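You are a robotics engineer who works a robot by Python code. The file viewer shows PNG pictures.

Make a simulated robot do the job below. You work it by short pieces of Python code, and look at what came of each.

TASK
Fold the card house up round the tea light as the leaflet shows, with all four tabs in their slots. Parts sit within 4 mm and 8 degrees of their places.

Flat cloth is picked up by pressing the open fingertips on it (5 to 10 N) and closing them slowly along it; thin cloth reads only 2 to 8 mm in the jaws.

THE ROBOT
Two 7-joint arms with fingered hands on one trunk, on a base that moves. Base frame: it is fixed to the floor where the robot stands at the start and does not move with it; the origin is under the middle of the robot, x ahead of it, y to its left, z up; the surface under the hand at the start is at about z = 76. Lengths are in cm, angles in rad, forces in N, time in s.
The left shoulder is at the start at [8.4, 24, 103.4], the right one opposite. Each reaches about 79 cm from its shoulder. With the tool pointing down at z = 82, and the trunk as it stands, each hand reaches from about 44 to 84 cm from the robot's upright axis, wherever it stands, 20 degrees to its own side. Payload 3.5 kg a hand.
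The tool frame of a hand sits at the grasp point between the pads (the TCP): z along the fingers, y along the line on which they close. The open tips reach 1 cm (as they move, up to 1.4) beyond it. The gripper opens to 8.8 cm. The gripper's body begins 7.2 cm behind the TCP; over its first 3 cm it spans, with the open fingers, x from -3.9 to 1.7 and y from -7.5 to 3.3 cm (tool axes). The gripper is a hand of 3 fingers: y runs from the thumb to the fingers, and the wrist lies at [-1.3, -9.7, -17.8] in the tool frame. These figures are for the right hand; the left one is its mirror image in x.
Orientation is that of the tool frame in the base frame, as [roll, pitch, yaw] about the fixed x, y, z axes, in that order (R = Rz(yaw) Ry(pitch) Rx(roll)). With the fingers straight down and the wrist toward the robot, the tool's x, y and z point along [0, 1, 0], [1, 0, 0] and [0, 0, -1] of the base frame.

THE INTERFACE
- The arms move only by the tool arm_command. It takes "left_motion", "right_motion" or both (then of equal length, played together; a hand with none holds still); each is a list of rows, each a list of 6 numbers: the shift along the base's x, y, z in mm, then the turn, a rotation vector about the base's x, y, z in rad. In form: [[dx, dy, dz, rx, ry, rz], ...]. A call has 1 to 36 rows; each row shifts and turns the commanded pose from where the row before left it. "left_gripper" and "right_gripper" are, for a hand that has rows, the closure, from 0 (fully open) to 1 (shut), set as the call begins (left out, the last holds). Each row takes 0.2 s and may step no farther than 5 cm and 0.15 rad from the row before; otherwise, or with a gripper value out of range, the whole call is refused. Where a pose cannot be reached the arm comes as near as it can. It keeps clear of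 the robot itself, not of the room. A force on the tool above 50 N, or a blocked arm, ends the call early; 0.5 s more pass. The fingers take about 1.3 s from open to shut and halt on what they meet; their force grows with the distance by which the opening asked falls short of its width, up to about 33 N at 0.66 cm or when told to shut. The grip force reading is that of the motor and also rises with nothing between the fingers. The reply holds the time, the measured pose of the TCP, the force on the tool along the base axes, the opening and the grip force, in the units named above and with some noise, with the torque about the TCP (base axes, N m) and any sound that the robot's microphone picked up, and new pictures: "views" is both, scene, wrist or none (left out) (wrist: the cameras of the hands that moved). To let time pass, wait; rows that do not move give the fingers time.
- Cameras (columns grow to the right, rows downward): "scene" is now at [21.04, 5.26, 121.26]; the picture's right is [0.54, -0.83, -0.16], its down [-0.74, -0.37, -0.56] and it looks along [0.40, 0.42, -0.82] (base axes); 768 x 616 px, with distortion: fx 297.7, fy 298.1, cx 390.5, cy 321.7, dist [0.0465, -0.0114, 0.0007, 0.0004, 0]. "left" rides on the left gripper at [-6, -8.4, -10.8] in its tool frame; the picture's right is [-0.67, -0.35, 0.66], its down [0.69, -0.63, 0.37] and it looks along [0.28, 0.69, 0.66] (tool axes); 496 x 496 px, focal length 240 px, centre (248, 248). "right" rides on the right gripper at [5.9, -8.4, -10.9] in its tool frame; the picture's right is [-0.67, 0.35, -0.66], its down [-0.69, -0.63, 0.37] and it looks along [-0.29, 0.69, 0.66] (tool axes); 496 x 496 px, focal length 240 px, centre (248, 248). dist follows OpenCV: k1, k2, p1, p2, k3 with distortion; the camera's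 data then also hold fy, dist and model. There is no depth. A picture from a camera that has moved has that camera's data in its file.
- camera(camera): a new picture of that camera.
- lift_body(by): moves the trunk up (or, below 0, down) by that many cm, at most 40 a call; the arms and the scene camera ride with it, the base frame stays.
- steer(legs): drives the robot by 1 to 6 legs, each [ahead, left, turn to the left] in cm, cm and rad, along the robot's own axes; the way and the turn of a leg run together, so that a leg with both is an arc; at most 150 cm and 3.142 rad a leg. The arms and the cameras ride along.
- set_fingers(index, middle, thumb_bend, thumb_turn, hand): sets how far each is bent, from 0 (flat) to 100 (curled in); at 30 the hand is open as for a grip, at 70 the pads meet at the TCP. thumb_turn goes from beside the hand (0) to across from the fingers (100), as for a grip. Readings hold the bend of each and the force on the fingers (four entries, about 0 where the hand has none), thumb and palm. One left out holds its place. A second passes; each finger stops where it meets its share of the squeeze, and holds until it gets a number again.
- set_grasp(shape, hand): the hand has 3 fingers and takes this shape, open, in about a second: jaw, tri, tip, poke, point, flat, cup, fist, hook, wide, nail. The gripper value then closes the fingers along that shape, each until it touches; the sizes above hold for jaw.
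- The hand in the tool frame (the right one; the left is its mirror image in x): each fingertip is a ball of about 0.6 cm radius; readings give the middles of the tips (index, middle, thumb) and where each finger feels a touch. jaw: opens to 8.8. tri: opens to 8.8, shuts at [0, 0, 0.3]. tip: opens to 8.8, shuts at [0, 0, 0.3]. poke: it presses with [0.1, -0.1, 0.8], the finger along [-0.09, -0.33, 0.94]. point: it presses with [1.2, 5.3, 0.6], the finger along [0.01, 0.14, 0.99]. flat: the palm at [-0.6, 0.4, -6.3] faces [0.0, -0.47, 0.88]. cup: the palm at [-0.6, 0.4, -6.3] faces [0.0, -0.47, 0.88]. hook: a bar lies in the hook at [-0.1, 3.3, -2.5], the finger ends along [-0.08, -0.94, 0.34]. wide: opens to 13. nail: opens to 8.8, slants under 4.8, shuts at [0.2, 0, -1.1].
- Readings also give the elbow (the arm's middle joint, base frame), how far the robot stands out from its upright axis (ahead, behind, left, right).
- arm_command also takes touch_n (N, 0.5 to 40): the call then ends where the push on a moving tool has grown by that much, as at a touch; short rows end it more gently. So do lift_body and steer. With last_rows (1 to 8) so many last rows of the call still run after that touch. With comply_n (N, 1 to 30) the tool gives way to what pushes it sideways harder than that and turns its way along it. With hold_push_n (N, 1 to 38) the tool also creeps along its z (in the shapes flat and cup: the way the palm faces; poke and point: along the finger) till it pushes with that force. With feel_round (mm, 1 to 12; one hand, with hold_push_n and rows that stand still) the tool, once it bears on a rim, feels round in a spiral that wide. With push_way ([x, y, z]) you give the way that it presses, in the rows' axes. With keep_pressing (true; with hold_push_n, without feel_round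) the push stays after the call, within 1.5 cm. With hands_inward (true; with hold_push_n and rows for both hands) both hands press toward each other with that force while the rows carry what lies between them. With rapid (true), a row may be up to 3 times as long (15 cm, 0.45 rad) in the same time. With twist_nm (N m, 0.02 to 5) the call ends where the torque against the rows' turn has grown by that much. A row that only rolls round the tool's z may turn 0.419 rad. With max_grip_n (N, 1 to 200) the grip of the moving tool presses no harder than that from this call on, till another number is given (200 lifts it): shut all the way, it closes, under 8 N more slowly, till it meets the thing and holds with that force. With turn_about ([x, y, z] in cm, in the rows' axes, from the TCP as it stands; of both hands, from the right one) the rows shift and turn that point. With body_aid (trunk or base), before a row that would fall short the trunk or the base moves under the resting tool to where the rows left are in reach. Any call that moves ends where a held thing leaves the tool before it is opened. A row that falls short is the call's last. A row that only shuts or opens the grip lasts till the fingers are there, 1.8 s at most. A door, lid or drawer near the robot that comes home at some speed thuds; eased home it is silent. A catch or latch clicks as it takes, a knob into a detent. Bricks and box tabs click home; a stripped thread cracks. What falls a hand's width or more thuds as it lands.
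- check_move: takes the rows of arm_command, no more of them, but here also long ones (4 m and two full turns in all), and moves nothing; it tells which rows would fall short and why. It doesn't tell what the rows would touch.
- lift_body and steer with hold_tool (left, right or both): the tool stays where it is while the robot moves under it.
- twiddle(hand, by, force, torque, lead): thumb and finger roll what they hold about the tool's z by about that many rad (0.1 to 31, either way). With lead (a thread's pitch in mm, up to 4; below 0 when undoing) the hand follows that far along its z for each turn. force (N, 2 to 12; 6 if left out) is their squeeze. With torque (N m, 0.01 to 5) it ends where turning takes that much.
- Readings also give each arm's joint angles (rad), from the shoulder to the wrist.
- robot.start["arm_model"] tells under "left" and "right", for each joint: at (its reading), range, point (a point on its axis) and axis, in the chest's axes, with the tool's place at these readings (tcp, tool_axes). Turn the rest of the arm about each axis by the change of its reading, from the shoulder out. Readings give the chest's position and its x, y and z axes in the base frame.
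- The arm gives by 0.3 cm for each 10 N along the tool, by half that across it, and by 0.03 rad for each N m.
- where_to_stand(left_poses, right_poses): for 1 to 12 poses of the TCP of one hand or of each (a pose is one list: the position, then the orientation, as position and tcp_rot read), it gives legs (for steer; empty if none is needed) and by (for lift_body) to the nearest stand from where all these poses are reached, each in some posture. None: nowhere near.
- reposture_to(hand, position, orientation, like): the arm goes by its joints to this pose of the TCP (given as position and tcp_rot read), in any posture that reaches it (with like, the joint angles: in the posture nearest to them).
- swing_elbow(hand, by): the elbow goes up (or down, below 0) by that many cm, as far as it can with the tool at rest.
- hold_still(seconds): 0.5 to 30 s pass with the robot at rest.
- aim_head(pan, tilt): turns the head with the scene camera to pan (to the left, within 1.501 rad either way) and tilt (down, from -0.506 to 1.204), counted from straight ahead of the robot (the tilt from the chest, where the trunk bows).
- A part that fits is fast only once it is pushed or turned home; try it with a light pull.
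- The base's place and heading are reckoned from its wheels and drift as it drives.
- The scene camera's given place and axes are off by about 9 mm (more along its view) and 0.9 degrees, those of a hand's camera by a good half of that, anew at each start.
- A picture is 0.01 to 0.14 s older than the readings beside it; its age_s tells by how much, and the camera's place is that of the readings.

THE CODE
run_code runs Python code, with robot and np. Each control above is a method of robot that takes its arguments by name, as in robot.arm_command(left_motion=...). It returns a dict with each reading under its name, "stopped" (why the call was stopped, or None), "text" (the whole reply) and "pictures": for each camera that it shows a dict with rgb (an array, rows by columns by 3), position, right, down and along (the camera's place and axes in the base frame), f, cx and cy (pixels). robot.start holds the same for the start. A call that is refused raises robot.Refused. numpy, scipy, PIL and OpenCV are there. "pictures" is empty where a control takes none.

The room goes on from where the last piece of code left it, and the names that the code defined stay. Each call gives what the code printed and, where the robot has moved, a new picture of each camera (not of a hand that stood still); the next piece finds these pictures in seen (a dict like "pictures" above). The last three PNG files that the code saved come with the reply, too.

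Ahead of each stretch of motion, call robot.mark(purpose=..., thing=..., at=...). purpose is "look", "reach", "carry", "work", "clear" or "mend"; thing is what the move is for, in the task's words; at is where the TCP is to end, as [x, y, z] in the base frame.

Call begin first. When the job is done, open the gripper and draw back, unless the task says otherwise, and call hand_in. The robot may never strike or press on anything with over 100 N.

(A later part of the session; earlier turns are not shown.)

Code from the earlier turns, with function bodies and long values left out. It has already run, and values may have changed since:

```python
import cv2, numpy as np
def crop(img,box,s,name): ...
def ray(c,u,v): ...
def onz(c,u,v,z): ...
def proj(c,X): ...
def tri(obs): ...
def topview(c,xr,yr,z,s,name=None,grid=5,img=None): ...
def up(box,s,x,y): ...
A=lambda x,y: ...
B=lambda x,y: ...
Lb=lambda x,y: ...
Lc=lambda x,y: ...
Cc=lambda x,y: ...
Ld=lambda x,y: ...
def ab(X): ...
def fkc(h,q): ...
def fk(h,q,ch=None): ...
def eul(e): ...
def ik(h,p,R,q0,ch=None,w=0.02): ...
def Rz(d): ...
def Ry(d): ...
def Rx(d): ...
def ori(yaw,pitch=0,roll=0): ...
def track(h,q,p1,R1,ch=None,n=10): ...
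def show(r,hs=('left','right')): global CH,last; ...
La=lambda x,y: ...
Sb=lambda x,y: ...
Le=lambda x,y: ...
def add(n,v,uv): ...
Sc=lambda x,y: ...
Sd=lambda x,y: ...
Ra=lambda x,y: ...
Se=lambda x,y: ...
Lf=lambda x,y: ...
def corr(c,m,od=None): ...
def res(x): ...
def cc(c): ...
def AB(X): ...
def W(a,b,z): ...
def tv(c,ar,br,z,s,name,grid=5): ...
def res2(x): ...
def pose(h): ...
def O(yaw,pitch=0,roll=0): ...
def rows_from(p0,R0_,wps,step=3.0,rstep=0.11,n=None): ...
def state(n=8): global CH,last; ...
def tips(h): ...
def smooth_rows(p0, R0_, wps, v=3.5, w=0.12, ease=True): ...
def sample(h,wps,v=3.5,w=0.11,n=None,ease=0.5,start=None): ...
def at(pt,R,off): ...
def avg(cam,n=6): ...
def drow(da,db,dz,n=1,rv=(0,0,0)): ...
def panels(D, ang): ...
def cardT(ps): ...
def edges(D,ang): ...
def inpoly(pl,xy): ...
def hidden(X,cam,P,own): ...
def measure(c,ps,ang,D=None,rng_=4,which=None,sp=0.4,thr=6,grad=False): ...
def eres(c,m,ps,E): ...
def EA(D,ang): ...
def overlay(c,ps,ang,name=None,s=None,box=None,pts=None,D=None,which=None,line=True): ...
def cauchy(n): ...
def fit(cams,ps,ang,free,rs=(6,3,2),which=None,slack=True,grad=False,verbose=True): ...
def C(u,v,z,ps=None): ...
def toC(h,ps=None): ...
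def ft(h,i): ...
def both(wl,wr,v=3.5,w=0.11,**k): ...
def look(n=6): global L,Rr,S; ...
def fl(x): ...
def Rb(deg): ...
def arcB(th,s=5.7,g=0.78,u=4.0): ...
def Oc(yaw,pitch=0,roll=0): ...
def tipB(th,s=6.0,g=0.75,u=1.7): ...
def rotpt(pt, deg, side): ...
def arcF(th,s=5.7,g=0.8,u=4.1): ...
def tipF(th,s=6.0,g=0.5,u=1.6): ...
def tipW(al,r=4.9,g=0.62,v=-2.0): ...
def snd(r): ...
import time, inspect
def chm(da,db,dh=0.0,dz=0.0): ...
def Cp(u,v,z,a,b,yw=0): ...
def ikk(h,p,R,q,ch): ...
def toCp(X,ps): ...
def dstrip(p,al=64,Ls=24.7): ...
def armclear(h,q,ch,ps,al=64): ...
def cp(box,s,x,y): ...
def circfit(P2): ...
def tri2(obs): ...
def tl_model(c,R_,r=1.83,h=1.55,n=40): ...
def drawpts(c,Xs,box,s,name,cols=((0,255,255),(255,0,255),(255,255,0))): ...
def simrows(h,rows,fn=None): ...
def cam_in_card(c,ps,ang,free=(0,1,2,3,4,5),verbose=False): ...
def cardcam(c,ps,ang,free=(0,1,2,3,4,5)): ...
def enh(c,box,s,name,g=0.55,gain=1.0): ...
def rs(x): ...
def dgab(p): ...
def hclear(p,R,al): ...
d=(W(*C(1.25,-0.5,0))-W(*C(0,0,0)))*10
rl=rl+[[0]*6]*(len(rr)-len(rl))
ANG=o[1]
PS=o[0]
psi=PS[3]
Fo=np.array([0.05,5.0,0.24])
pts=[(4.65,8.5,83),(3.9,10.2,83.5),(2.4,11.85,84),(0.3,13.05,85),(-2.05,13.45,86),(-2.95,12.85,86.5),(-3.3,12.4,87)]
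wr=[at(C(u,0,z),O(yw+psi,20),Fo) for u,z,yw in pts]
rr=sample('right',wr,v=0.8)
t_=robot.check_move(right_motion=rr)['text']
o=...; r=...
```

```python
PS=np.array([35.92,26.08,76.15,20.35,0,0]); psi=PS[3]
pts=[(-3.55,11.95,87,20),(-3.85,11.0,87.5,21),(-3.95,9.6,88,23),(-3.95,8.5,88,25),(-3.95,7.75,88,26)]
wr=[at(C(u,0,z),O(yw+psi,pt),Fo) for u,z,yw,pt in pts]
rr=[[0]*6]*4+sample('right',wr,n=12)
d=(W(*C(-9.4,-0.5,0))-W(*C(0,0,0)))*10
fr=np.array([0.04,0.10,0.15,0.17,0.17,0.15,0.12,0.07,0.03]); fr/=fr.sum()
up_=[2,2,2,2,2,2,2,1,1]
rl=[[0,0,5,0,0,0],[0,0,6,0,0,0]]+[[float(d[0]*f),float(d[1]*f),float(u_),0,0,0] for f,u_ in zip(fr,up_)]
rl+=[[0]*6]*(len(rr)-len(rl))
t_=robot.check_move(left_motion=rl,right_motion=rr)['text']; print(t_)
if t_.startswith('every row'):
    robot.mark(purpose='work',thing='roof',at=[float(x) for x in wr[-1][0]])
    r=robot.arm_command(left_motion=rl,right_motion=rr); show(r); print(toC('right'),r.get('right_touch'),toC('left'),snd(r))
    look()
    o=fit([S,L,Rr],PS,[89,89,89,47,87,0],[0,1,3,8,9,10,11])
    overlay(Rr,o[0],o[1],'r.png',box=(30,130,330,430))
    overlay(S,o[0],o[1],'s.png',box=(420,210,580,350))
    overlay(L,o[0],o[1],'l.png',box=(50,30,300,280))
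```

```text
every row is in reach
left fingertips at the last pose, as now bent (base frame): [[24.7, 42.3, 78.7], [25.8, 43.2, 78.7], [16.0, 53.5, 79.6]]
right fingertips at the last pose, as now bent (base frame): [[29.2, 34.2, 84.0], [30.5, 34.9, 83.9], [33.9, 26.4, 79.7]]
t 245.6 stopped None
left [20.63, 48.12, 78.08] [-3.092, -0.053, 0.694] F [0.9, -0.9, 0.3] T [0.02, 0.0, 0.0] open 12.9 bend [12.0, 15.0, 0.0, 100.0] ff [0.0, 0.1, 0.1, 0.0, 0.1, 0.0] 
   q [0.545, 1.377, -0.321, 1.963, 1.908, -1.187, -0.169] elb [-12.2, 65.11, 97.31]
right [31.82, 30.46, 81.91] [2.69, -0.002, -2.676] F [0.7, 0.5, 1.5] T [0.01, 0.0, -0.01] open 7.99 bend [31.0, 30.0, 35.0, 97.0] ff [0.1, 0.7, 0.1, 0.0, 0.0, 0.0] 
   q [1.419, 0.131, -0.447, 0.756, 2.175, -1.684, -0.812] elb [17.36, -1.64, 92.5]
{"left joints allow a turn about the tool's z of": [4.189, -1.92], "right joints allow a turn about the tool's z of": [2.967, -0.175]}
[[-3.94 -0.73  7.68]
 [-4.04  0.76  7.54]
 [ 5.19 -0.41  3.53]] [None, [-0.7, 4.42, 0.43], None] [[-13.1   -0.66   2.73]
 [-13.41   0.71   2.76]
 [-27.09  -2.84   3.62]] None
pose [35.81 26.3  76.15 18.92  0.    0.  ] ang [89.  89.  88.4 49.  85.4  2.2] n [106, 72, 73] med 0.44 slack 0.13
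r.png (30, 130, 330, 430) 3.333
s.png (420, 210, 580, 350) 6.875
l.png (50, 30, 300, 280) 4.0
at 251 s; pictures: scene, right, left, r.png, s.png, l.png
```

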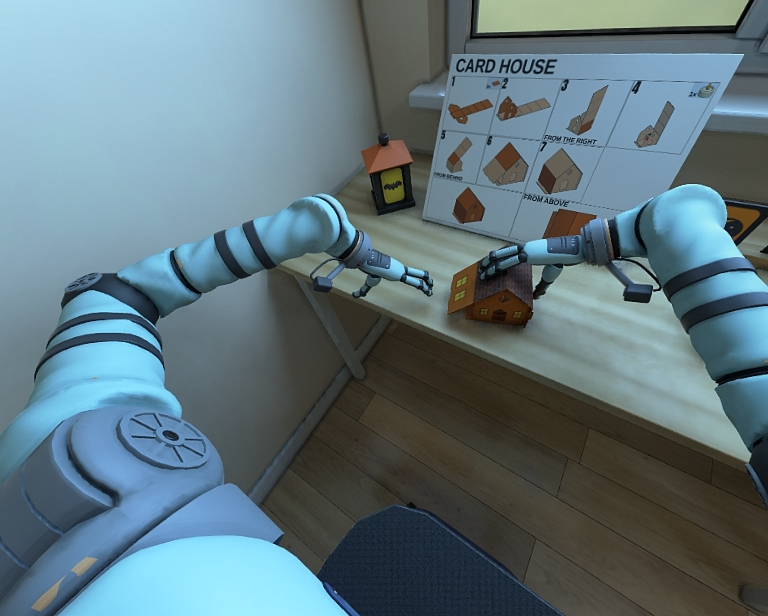

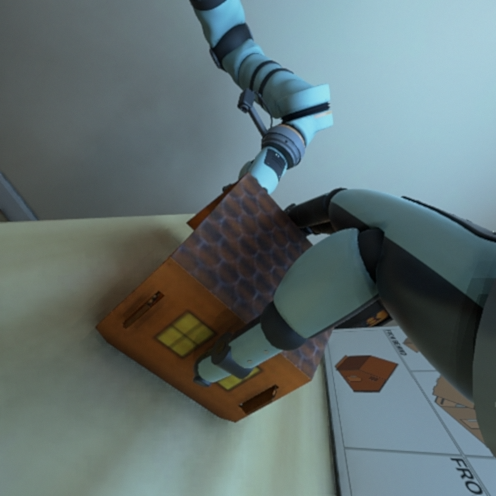

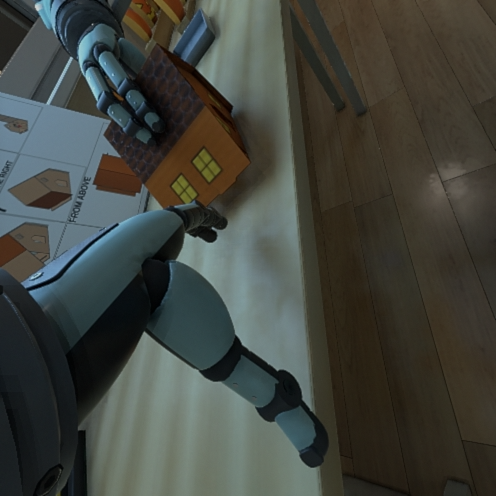

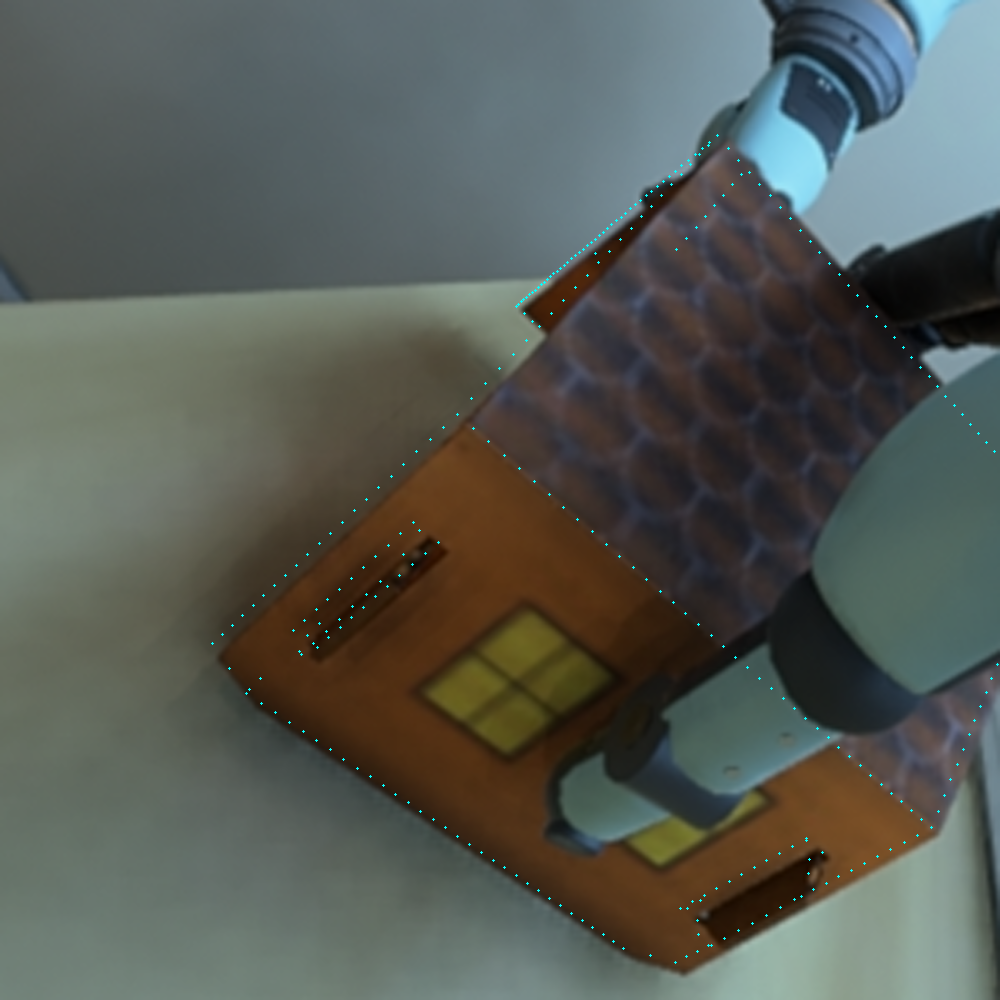

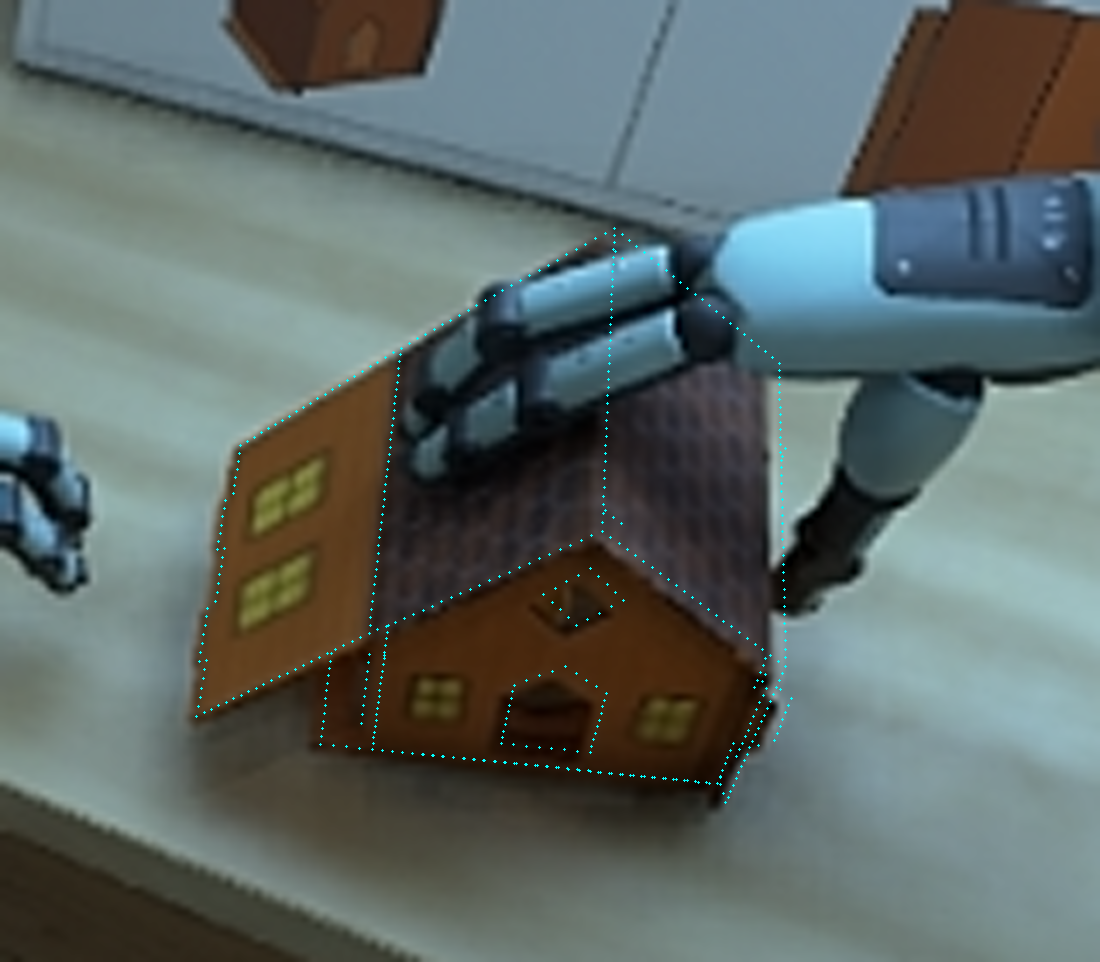

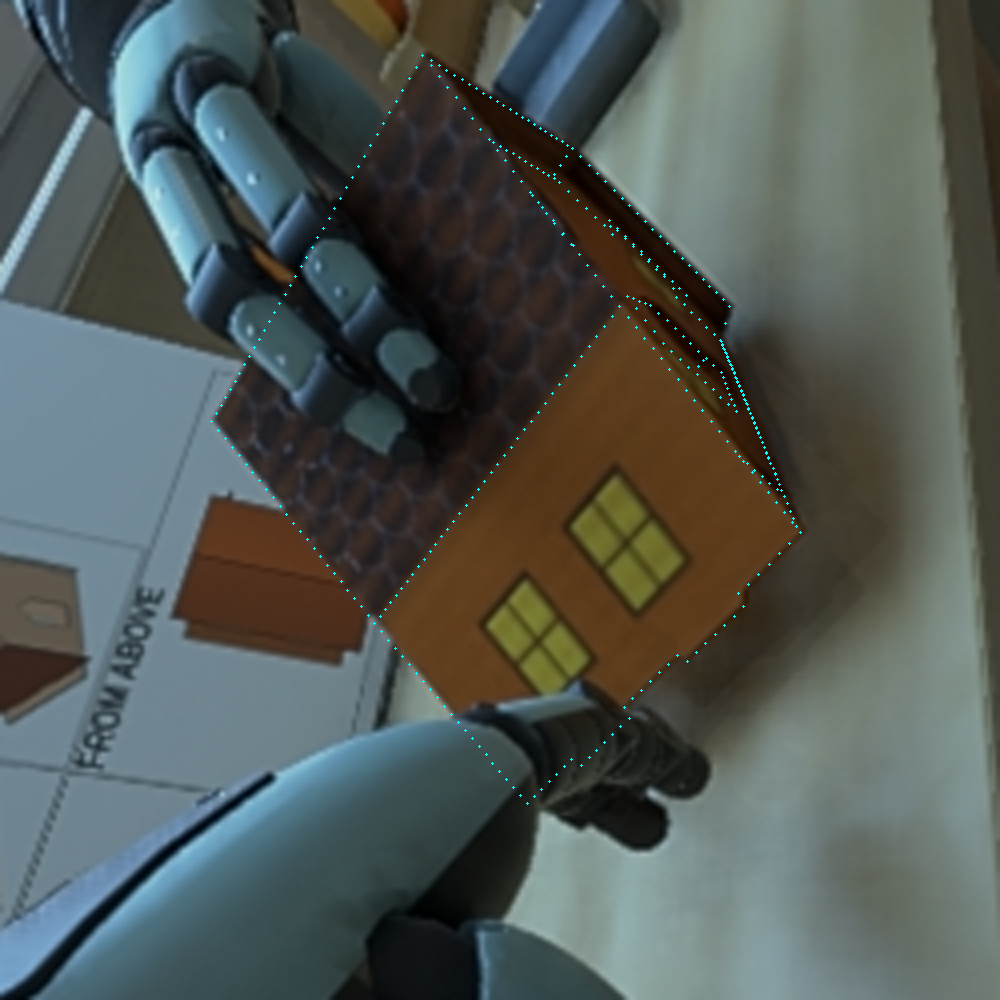

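```python
PS=o[0].copy(); ANG=o[1]; psi=PS[3]
print(toC('right'))
pl,Rl=pose('left'); offi=np.array(ft('left',0))
H4=np.array([-4.55,5.92])
def tip4(g,s,du=0,dz=0):
    g=np.radians(g); q=H4+s*np.array([np.cos(g),np.sin(g)])+0.68*np.array([np.sin(g),-np.cos(g)])
    return (q[0]+du,-0.3,q[1]+dz)
pts=[(-10.5,-0.4,3.7),(-8.7,-0.3,3.75),tip4(225,4.2),tip4(235,4.2,0.1),tip4(245,4.2,0.25),tip4(253,4.2,0.35)]
print(np.round(pts,2))
wl=[at(C(*p_),Rl,offi) for p_ in pts]
rl=sample('left',wl,v=0.7); print(len(rl))
robot.mark(purpose='work',thing='last wall',at=[float(x) for x in wl[-1][0]])
r=robot.arm_command(left_motion=rl,touch_n=4); show(r); print(toC('left')[:2],toC('right'),snd(r))
look()
o=fit([S,L,Rr],PS,[89,89,89,47,88,27],[0,1,3,8,9,10,11])
overlay(S,o[0],o[1],'s.png',box=(420,210,580,350))
enh(L,(130,80,290,240),6,'l.png',0.7)
```

```text
[[-3.68 -0.79  7.68]
 [-3.81  0.7   7.54]
 [ 5.44 -0.24  3.53]]
[[-10.5   -0.4    3.7 ]
 [ -8.7   -0.3    3.75]
 [ -8.    -0.3    3.43]
 [ -7.42  -0.3    2.87]
 [ -6.69  -0.3    2.4 ]
 [ -6.08  -0.3    2.1 ]]
14
t 254.6 stopped None
left [24.33, 42.33, 77.27] [-3.093, -0.05, 0.694] F [-0.4, 1.2, 0.2] T [-0.05, -0.02, 0.02] open 12.94 bend [13.0, 15.0, 0.0, 100.0] ff [0.9, 0.0, 0.1, 0.0, 0.1, 0.0] 
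   q [0.764, 1.21, -0.494, 1.941, 1.752, -1.262, 0.03] elb [-6.55, 63.03, 94.06]
right [31.83, 30.45, 81.91] [2.691, -0.002, -2.676] F [-0.2, -0.2, 0.4] T [-0.05, 0.0, 0.01] open 8.55 bend [31.0, 30.0, 25.0, 97.0] ff [0.0, 0.1, 0.0, 0.1, 0.8, 0.0] 
   q [1.419, 0.131, -0.449, 0.756, 2.175, -1.684, -0.812] elb [17.36, -1.64, 92.5]
{"left joints allow a turn about the tool's z of": [4.189, -1.745]}
[[-6.03 -0.27  1.91]
 [-6.34  1.03  1.96]] [[-3.66 -0.79  7.67]
 [-3.72  0.63  7.68]
 [ 5.59 -0.28  3.46]] None
pose [35.91 25.74 76.15 19.71  0.    0.  ] ang [89.  89.  89.7 46.8 88.9 25.9] n [96, 72, 73] med 0.51 slack 0.16
s.png (420, 210, 580, 350) 6.875
at 255 s; pictures: scene, right, left, s.png, l.png
```

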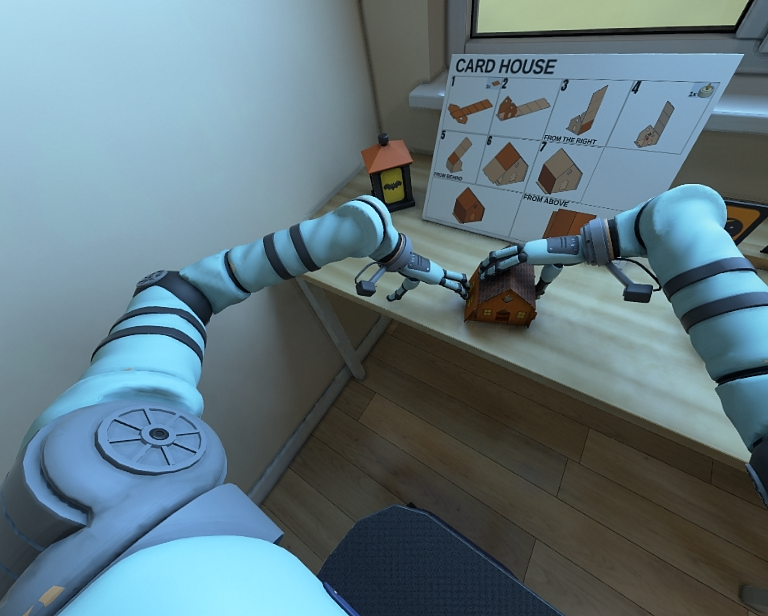

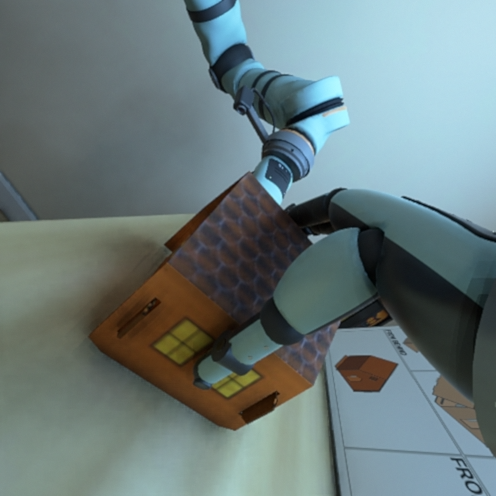

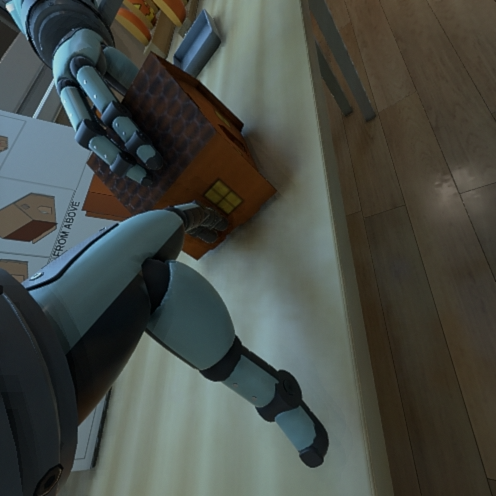

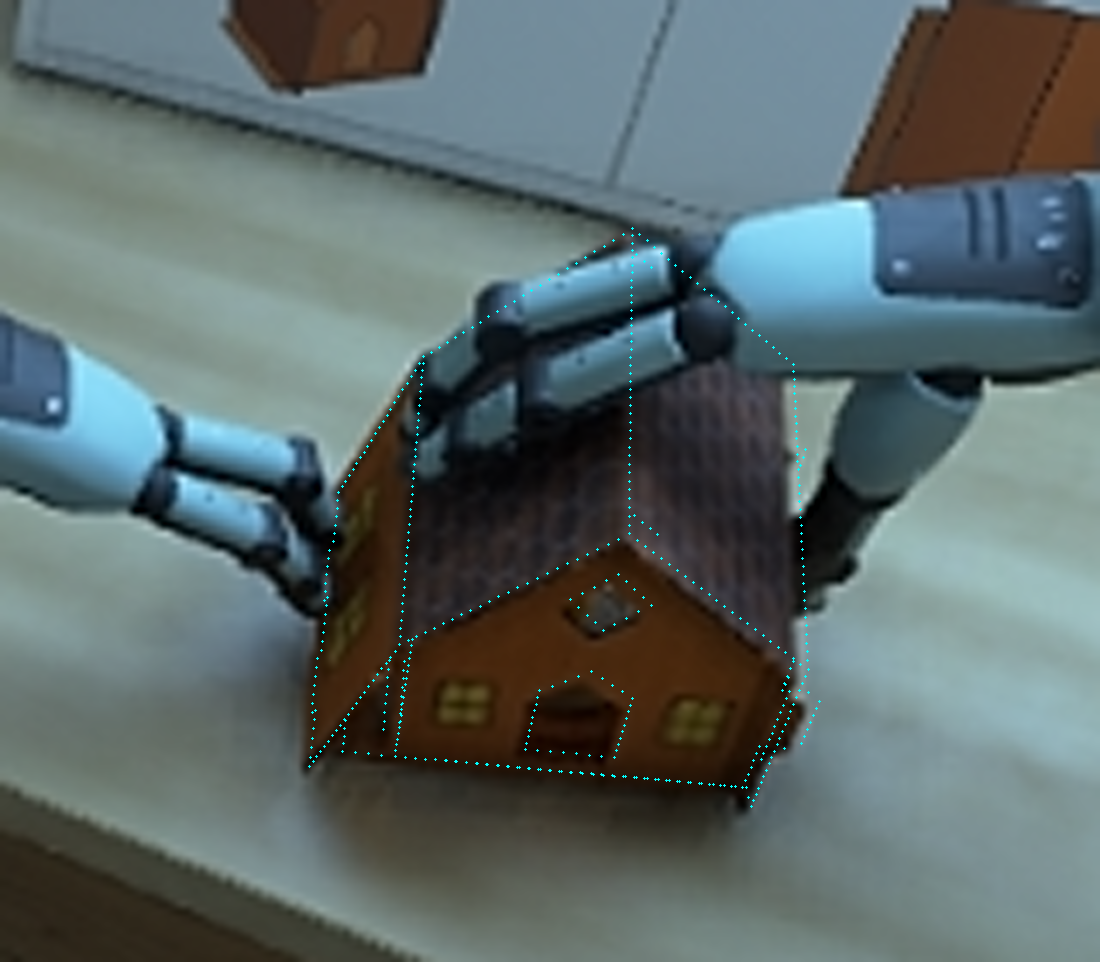

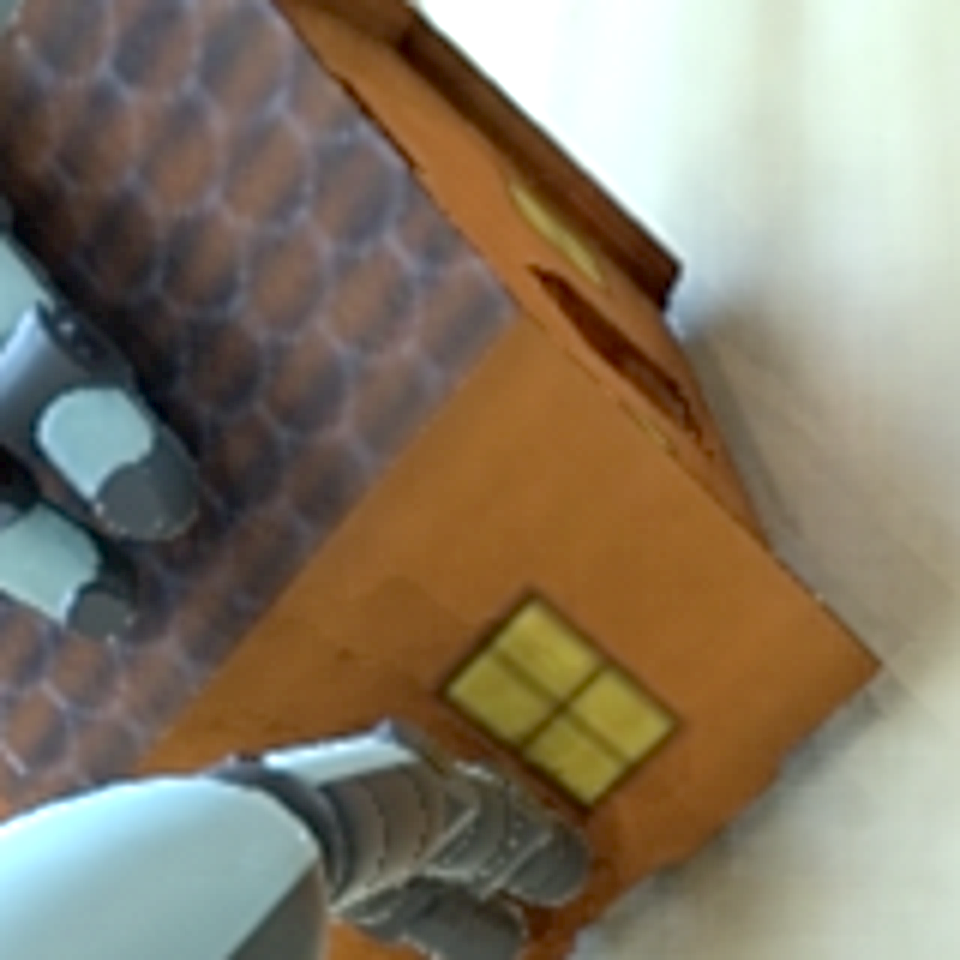

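```python
PS=o[0].copy(); ANG=o[1]
c0=toC('left')[0]; print(c0)
d=(W(*C(-5.55-c0[0],0,0))-W(*C(0,0,0)))*10
rl=[[float(d[0]/6),float(d[1]/6),dz,0,0,0] for dz in (0,0,0.3,0.5,0.5,0.4)]
robot.mark(purpose='work',thing='last wall',at=[float(x) for x in pose('left')[0]+d/10])
r=robot.arm_command(left_motion=rl,touch_n=2.5); show(r); print(toC('left')[:2],toC('right'),snd(r))
look(10)
o=fit([S,L,Rr],PS,[89,89,89.7,46.5,88.5,37],[0,1,3,8,9,10,11])
enh(S,(450,240,560,340),10,'s.png',0.7)
enh(L,(170,130,290,270),7,'l.png',0.7)
```

```text
[-6.6  -0.1   1.91]
t 256.9 stopped stopped in row 6 (left hand): the force on the tool changed by as much as was asked; the commanded pose now lies on the row's line, as far along as the tool got
left [24.72, 41.62, 77.56] [-3.094, -0.052, 0.692] F [-1.7, 4.4, 1.0] T [-0.09, -0.05, 0.03] open 12.85 bend [14.0, 15.0, 0.0, 100.0] ff [4.6, 0.0, 0.0, 0.0, 0.1, 0.0] 
   q [0.794, 1.192, -0.511, 1.937, 1.742, -1.274, 0.056] elb [-5.92, 62.64, 94.03]
right [31.98, 30.4, 81.92] [2.694, -0.003, -2.677] F [2.2, -4.9, -0.4] T [-0.14, -0.09, 0.02] open 7.9 bend [31.0, 30.0, 36.0, 97.0] ff [0.0, 0.1, 0.0, 0.1, 5.4, 0.0] 
   q [1.421, 0.133, -0.449, 0.754, 2.175, -1.688, -0.81] elb [17.63, -1.78, 92.54]
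{"left joints allow a turn about the tool's z of": [4.189, -1.745], 'stopped in row 6 (left hand)': "the force on the tool changed by as much as was asked; the commanded pose now lies on the row's line, as far along as the tool got"}
[[-5.97 -0.2   2.17]
 [-6.07  1.2   2.26]] [[-4.12 -0.54  7.67]
 [-4.22  0.93  7.57]
 [ 4.87 -0.08  3.5 ]] None
pose [36.   25.57 76.15 19.84  0.    0.  ] ang [89.  89.  88.9 48.  87.8 33.7] n [84, 85, 76] med 0.63 slack 0.15
at 262 s; pictures: scene, right, left, s.png, l.png
```

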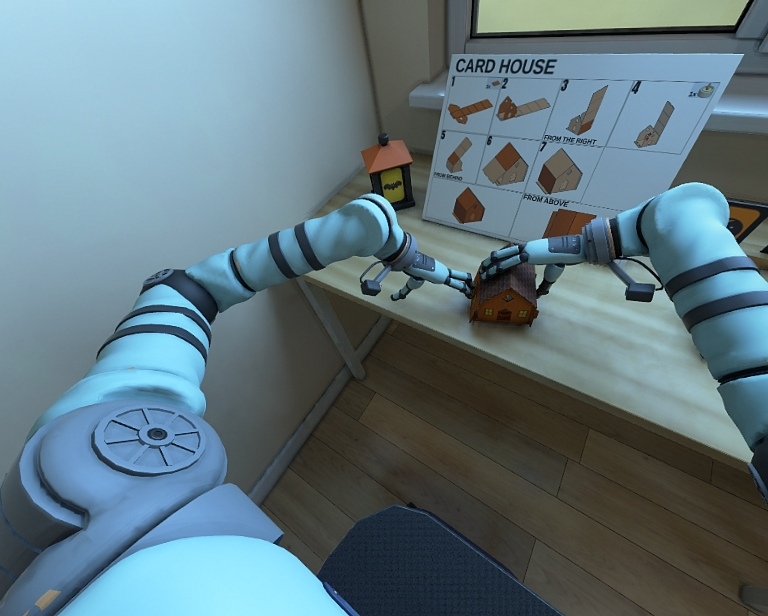

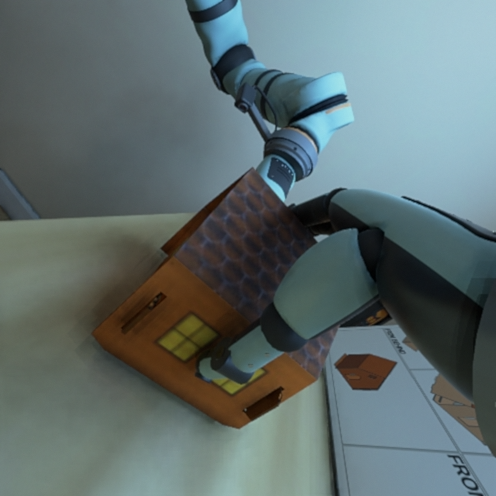

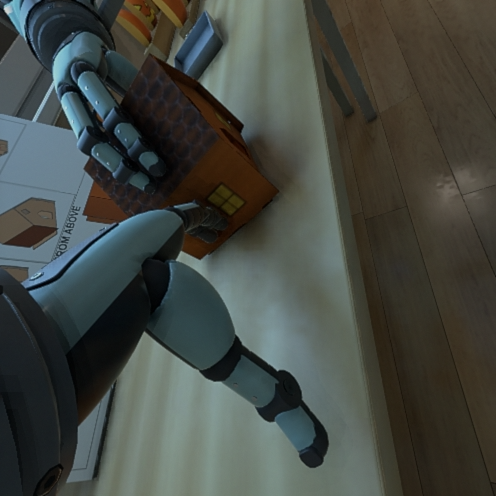

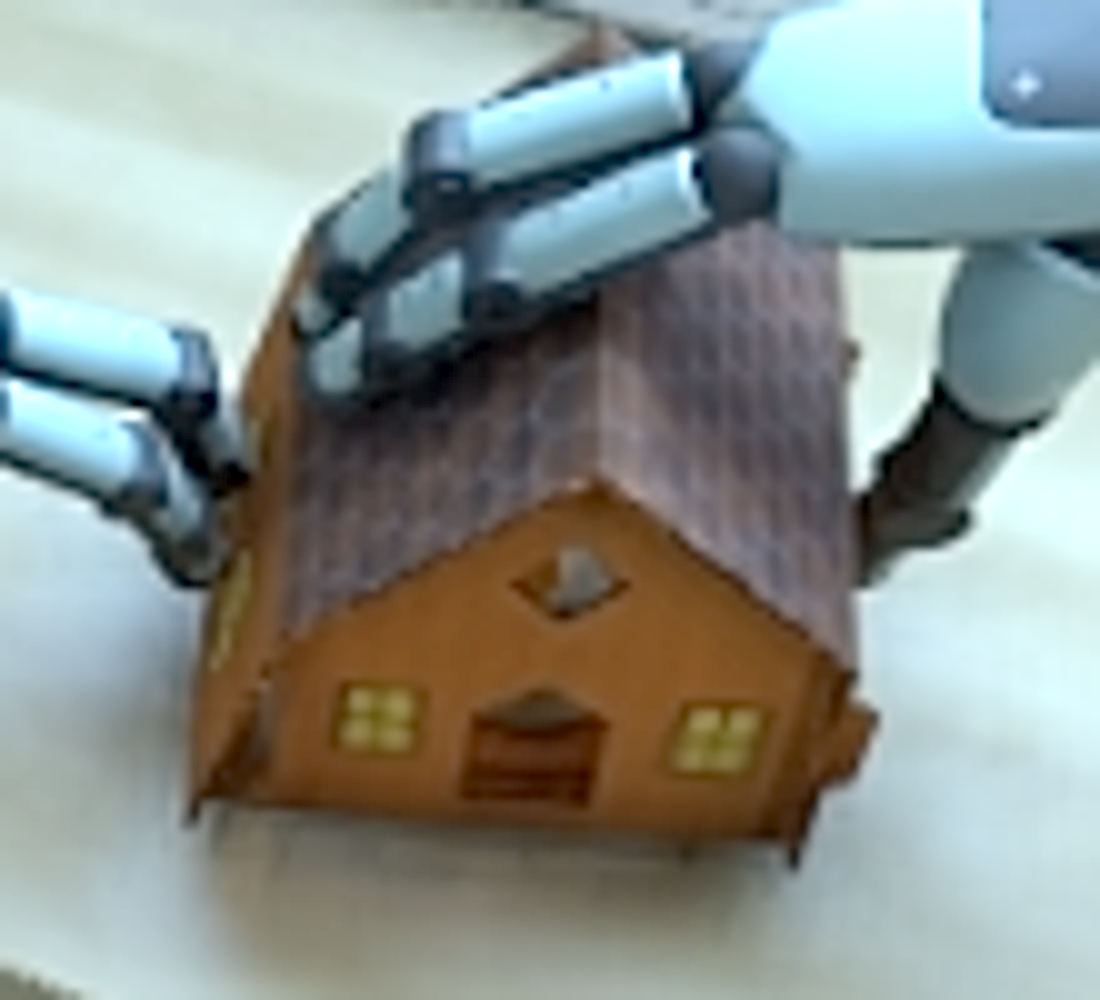

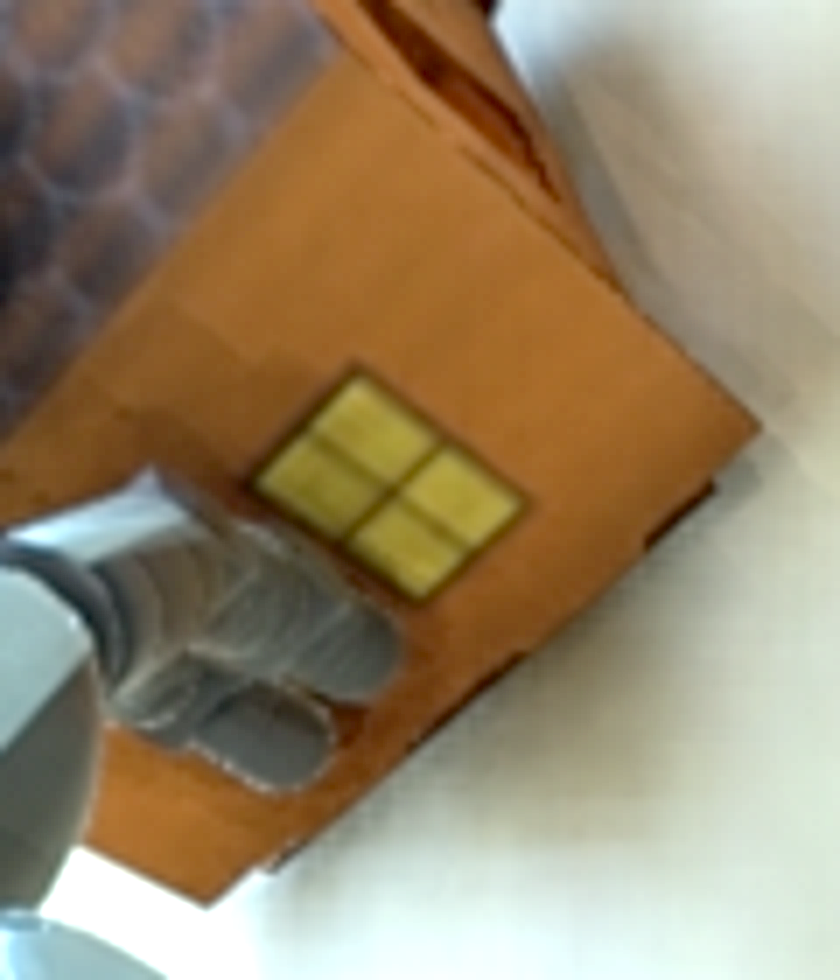

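```python
class Sim2:
    def __init__(s,c=0.04,k=0.12,ty=(2.3,2.4,2.6,3.3),mu=0.35,rho=0.0004,tl=0.11,depth=0.15):
        e=0.075+c; s.w=4.25+e; s.l=np.array([5.98+0.414*e,6.0+1.414*e,6.0+1.414*e,0.]); 
        s.l[3]=5.98+0.414*e-1.0*c+depth-0.075
        s.k=k*57.3; s.ty=np.array(ty,float); s.mu=mu
        s.q=np.array([0,0,0,*np.radians([90,135,225,250])],float); s.v=np.zeros(7)
        s.th0=np.radians([90,45,90,25])-s.ty/s.k
        s.wts=np.array([205*rho+tl,60*rho,60*rho,60*rho,58*rho]); s.com=np.array([-0.17,2.0])
        s.M=np.array([3,3,120,60,50,40,15.])
        s.st={}; s.f={}
    def pts(s):
        q=s.q; c,n=np.cos(q[2]),np.sin(q[2]); R=np.array([[c,-n],[n,c]]); o=q[:2]
        H=[o+R@np.array([s.w,0])]
        for i in range(4): H.append(H[-1]+s.l[i]*np.array([np.cos(q[3+i]),np.sin(q[3+i])]))
        return o,R,H
    def step(s,fing,dt=0.05):
        o,R,H=s.pts(); q=s.q; Q=np.zeros(7)
        def J(b,p):
            Jm=np.zeros((2,7))
            if b<0: return Jm
            Jm[0,0]=Jm[1,1]=1
            r=(p if b==0 else H[0])-o; Jm[:,2]=(-r[1],r[0])
            for i in range(b):
                r=(p if i==b-1 else H[i+1])-H[i]; Jm[:,3+i]=(-r[1],r[0])
            return Jm
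        G=lambda u,z:o+R@np.array([u,z])
        g=[G(4.25,0),G(4.25,5.98),G(0,10.2),G(-4.25,5.98),G(-4.25,0)]
        lipL,lipR=G(-5.6,-0.02),G(-4.6,-0.02)
        cs=[]
        def cseg(name,ba,p,r,bb,a,b,vel=None):
            d=b-a; t=min(1,max(0,((p-a)@d)/(d@d))); x=a+t*d; n=p-x; L_=np.hypot(*n)
            if L_<r and L_>1e-9: cs.append((name,ba,bb,x,n/L_,r-L_,vel))
        for nm,gi,pi in (('c1w',1,0),('c1r',1,1),('pk1',2,1),('pk2',2,2),('c4r',3,2),('c4w',3,3)):
            cseg(nm,0,g[gi],0.075,pi+1,H[pi],H[pi+1])
        cseg('H4s',3,H[3],0.075,0,g[2],g[3]); cseg('Rs',2,H[2],0.075,0,g[1],g[2]); cseg('tipg',4,H[4],0.075,0,g[3],g[4])
        cseg('tiplip',4,H[4],0.095,0,lipL,lipR); cseg('lipL',0,lipL,0.095,4,H[3],H[4]-0.0*(H[4]-H[3])); cseg('lipR',0,lipR,0.095,4,H[3],H[4])
        for nm,b,p,r in (('tL',0,G(-5.6,0),0.15),('tR',0,G(s.w,0),0.15),('tT',4,H[4],0.075)):
            pen=r-(p[1]+0.15)
            if pen>0: cs.append((nm,b,-1,p,np.array([0,1.]),pen,None))
        for nm,(p,vel) in fing.items():
            for pi in range(4): cseg(nm+str(pi),-1,p,0.675,pi+1,H[pi],H[pi+1]-(0.2*(H[4]-H[3])/6 if pi==3 else 0),vel)
        st={}; s.f={}
        for nm,ba,bb,x,n,pen,vel in cs:
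            Jr=J(ba,x)-J(bb,x); vr=Jr@s.v+(vel if vel is not None else 0); t=np.array([-n[1],n[0]])
            K=100 if vel is None else 25
            N=max(0,K*pen-2*(vr@n)); a=s.st.get(nm,0)+(vr@t)*dt; T=-K*0.6*a
            if abs(T)>s.mu*N: T=np.sign(T)*s.mu*N; a=-T/(K*0.6)
            st[nm]=a; Q+=Jr.T@(N*n+T*t); s.f[nm]=(N,T)
        s.st=st
        th=np.array([q[3]-q[2],q[4]-q[3],q[5]-q[4],q[6]-q[5]]); tau=s.k*(th-s.th0)
        tc=np.clip(tau,-s.ty,s.ty); s.th0=th-tc/s.k; s.tau=tc; s.th=th
        for i in range(4): Q[3+i]-=tc[i]; Q[2+i]+=tc[i]
        Q-=J(0,G(*s.com))[1]*s.wts[0]
        for i in range(4): Q-=J(i+1,(H[i]+H[i+1])/2)[1]*s.wts[i+1]
        s.v+=dt*(Q/s.M-0.5*s.v); s.q=q+dt*s.v
    def run(s,cur,tgt,T=None):
        D=max([np.linalg.norm(np.array(tgt[k])-np.array(cur[k])) for k in tgt]+[0]); n=int(max(500,D*1600)) if T is None else T
        for i in range(n+150):
            f=min(1,(i+1)/n)
            s.step({k:(np.array(cur[k])+(np.array(tgt.get(k,cur[k]))-np.array(cur[k]))*f,(np.array(tgt.get(k,cur[k]))-np.array(cur[k]))/(n*0.05)*(i<n)) for k in cur})
        cur.update(tgt); return cur
    def rep(s,tag=''):
        o,R,H=s.pts(); t=R.T@(H[4]-o); h4=R.T@(H[3]-o)
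        print(f"{tag:14s} x{o[0]:.2f} tilt{np.degrees(s.q[2]):.1f} th{np.round(np.degrees(s.th),1)} tau{np.round(s.tau,1)} H4{np.round(h4,2)} tip({t[0]:.2f},{t[1]-0.075:.2f})",{k:round(v[0],2) for k,v in s.f.items() if v[0]>0.03})
import copy
t0_=time.time()
sm=Sim2(); cur={'L':(-6.55,1.95),'T':(5.03,3.5),'F':(-4.25,7.6)}
sm.run(cur,{},600); sm.rep('start')
sm.run(cur,{'L':(-5.85,2.15)}); sm.rep('lip')
print(time.time()-t0_)
```

```text
start          x0.04 tilt0.0 th[90.4 44.2 91.  23.1] tau[2.3 2.3 2.6 3.1] H4[-4.32  6.01] tip(-6.52,0.29) {'c1w': np.float64(0.38), 'c4r': np.float64(0.54), 'c4w': np.float64(0.12), 'H4s': np.float64(0.11), 'tL': np.float64(0.57), 'L3': np.float64(0.66), 'T0': np.float64(0.62)}
lip            x0.05 tilt0.0 th[90.4 44.  91.1 31. ] tau[2.3 2.3 2.6 3.3] H4[-4.31  6.02] tip(-5.72,0.05) {'c1w': np.float64(0.49), 'c4r': np.float64(0.18), 'c4w': np.float64(0.6), 'H4s': np.float64(0.08), 'tL': np.float64(0.16), 'tR': np.float64(0.04), 'L3': np.float64(0.8), 'T0': np.float64(0.78)}
1.7308402061462402
at 262 s; pictures: none, as the robot has not moved
```

```python
def base(**k):
    sm=Sim2(**k); cur={'L':(-6.6,1.95),'T':(5.03,3.5),'F':(-4.25,7.6)}
    sm.run(cur,{},600); sm.run(cur,{'L':(-5.9,2.17)}); return sm,cur
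sm0,cur0=base(depth=0.35); sm0.rep('jam')
def trial(sm0,cur0,seq,name):
    sm=copy.deepcopy(sm0); cur=dict(cur0); print('--',name)
    for tg in seq:
        sm.run(cur,tg); sm.rep(str(tg.get('L','')))
    return sm,cur
trial(sm0,cur0,[{'L':(-6.1,2.17)},{'L':(-6.1,3.2)},{'L':(-5.2,3.3)}],'slide up only')
trial(sm0,cur0,[{'L':(-7.1,2.5)},{'T':(5.03,4.3),'F':(-4.25,8.4),'L':(-7.1,3.3)},{'L':(-6.2,3.3)},{'L':(-5.1,3.3)}],'back 1.2, up .8')
trial(sm0,cur0,[{'L':(-7.6,2.8)},{'T':(5.03,4.3),'F':(-4.25,8.4),'L':(-7.5,3.8)},{'L':(-6.3,3.6)},{'L':(-5.1,3.4)}],'back 1.7, up 1')
```

```text
jam            x0.05 tilt0.0 th[90.4 44.  91.1 30.2] tau[2.3 2.3 2.6 3.3] H4[-4.31  6.02] tip(-5.85,-0.12) {'c1w': np.float64(0.49), 'c4r': np.float64(0.18), 'c4w': np.float64(0.6), 'H4s': np.float64(0.09), 'tL': np.float64(0.17), 'L3': np.float64(0.8), 'T0': np.float64(0.79)}
-- slide up only
(-6.1, 2.17)   x0.05 tilt0.0 th[90.4 44.1 91.1 27.6] tau[2.3 2.3 2.6 3. ] H4[-4.31  6.02] tip(-6.12,-0.05) {'c1w': np.float64(0.4), 'c4r': np.float64(0.29), 'c4w': np.float64(0.41), 'H4s': np.float64(0.14), 'tL': np.float64(0.69), 'L3': np.float64(0.71), 'T0': np.float64(0.7)}
(-6.1, 3.2)    x0.05 tilt0.0 th[90.4 44.  91.2 22.4] tau[2.3 2.3 2.6 2.4] H4[-4.31  6.03] tip(-6.65,0.15) {'c1w': np.float64(0.37), 'c4r': np.float64(0.09), 'c4w': np.float64(0.49), 'H4s': np.float64(0.08), 'tL': np.float64(0.22), 'tR': np.float64(0.06), 'L3': np.float64(0.71), 'T0': np.float64(0.78)}
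(-5.2, 3.3)    x0.22 tilt0.0 th[90.6 43.5 91.6 31.3] tau[2.3 2.2 2.6 3.3] H4[-4.29  6.04] tip(-5.69,-0.14) {'c1w': np.float64(2.32), 'c1r': np.float64(0.52), 'c4r': np.float64(0.29), 'c4w': np.float64(2.32), 'H4s': np.float64(0.45), 'lipL': np.float64(1.65), 'tL': np.float64(0.06), 'L3': np.float64(4.65), 'T0': np.float64(4.83)}
-- back 1.2, up .8
(-7.1, 2.5)    x0.03 tilt0.0 th[90.4 44.7 90.4 14.4] tau[2.3 2.4 2.5 1.4] H4[-4.36  5.97] tip(-7.49,0.48) {'c1w': np.float64(0.08), 'c4r': np.float64(0.16), 'tL': np.float64(0.44), 'L3': np.float64(0.31), 'T0': np.float64(0.38)}
(-7.1, 3.3)    x0.03 tilt1.1 th[89.3 42.6 91.6 11.6] tau[2.2 2.1 2.6 1.1] H4[-4.14  6.37] tip(-7.72,1.16) {'pk2': np.float64(0.06), 'tL': np.float64(0.26), 'L3': np.float64(0.25), 'T0': np.float64(0.29)}
(-6.2, 3.3)    x0.06 tilt0.2 th[90.4 40.6 93.1 21.4] tau[2.3 1.9 2.6 2.2] H4[-4.14  6.38] tip(-6.73,0.60) {'c1w': np.float64(0.25), 'c4w': np.float64(0.59), 'tL': np.float64(0.26), 'L3': np.float64(0.67), 'T0': np.float64(0.63)}
(-5.1, 3.3)    x0.09 tilt0.2 th[90.5 41.2 91.5 41.8] tau[2.3 1.9 2.4 3.3] H4[-4.27  6.42] tip(-4.82,0.10) {'c1w': np.float64(0.85), 'c4w': np.float64(1.25), 'L3': np.float64(1.2), 'T0': np.float64(1.22)}
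-- back 1.7, up 1
(-7.6, 2.8)    x0.02 tilt0.0 th[90.4 44.9 88.8 10.4] tau[2.3 2.4 2.3 0.9] H4[-4.48  6.07] tip(-8.11,0.89) {'pk1': np.float64(0.07), 'tL': np.float64(0.38), 'L3': np.float64(0.2), 'T0': np.float64(0.26)}
(-7.5, 3.8)    x0.02 tilt1.5 th[88.8 41.9 89.4 11. ] tau[2.1 2.  2.4 1. ] H4[-4.24  6.74] tip(-8.17,1.79) {'pk2': np.float64(0.05), 'tL': np.float64(0.27), 'L3': np.float64(0.22), 'T0': np.float64(0.28)}
(-6.3, 3.6)    x0.07 tilt0.5 th[90.4 39.2 94.3 17.9] tau[2.3 1.7 2.6 1.8] H4[-4.05  6.51] tip(-7.01,0.91) {'c1w': np.float64(0.06), 'c4w': np.float64(0.41), 'tL': np.float64(0.26), 'L3': np.float64(0.55), 'T0': np.float64(0.5)}
(-5.1, 3.4)    x0.11 tilt0.5 th[90.5 40.1 91.6 42.4] tau[2.3 1.8 2.3 3.3] H4[-4.26  6.57] tip(-4.84,0.26) {'c1w': np.float64(0.85), 'c4w': np.float64(1.31), 'tL': np.float64(0.05), 'L3': np.float64(1.25), 'T0': np.float64(1.27)}
at 262 s; pictures: none, as the robot has not moved
```

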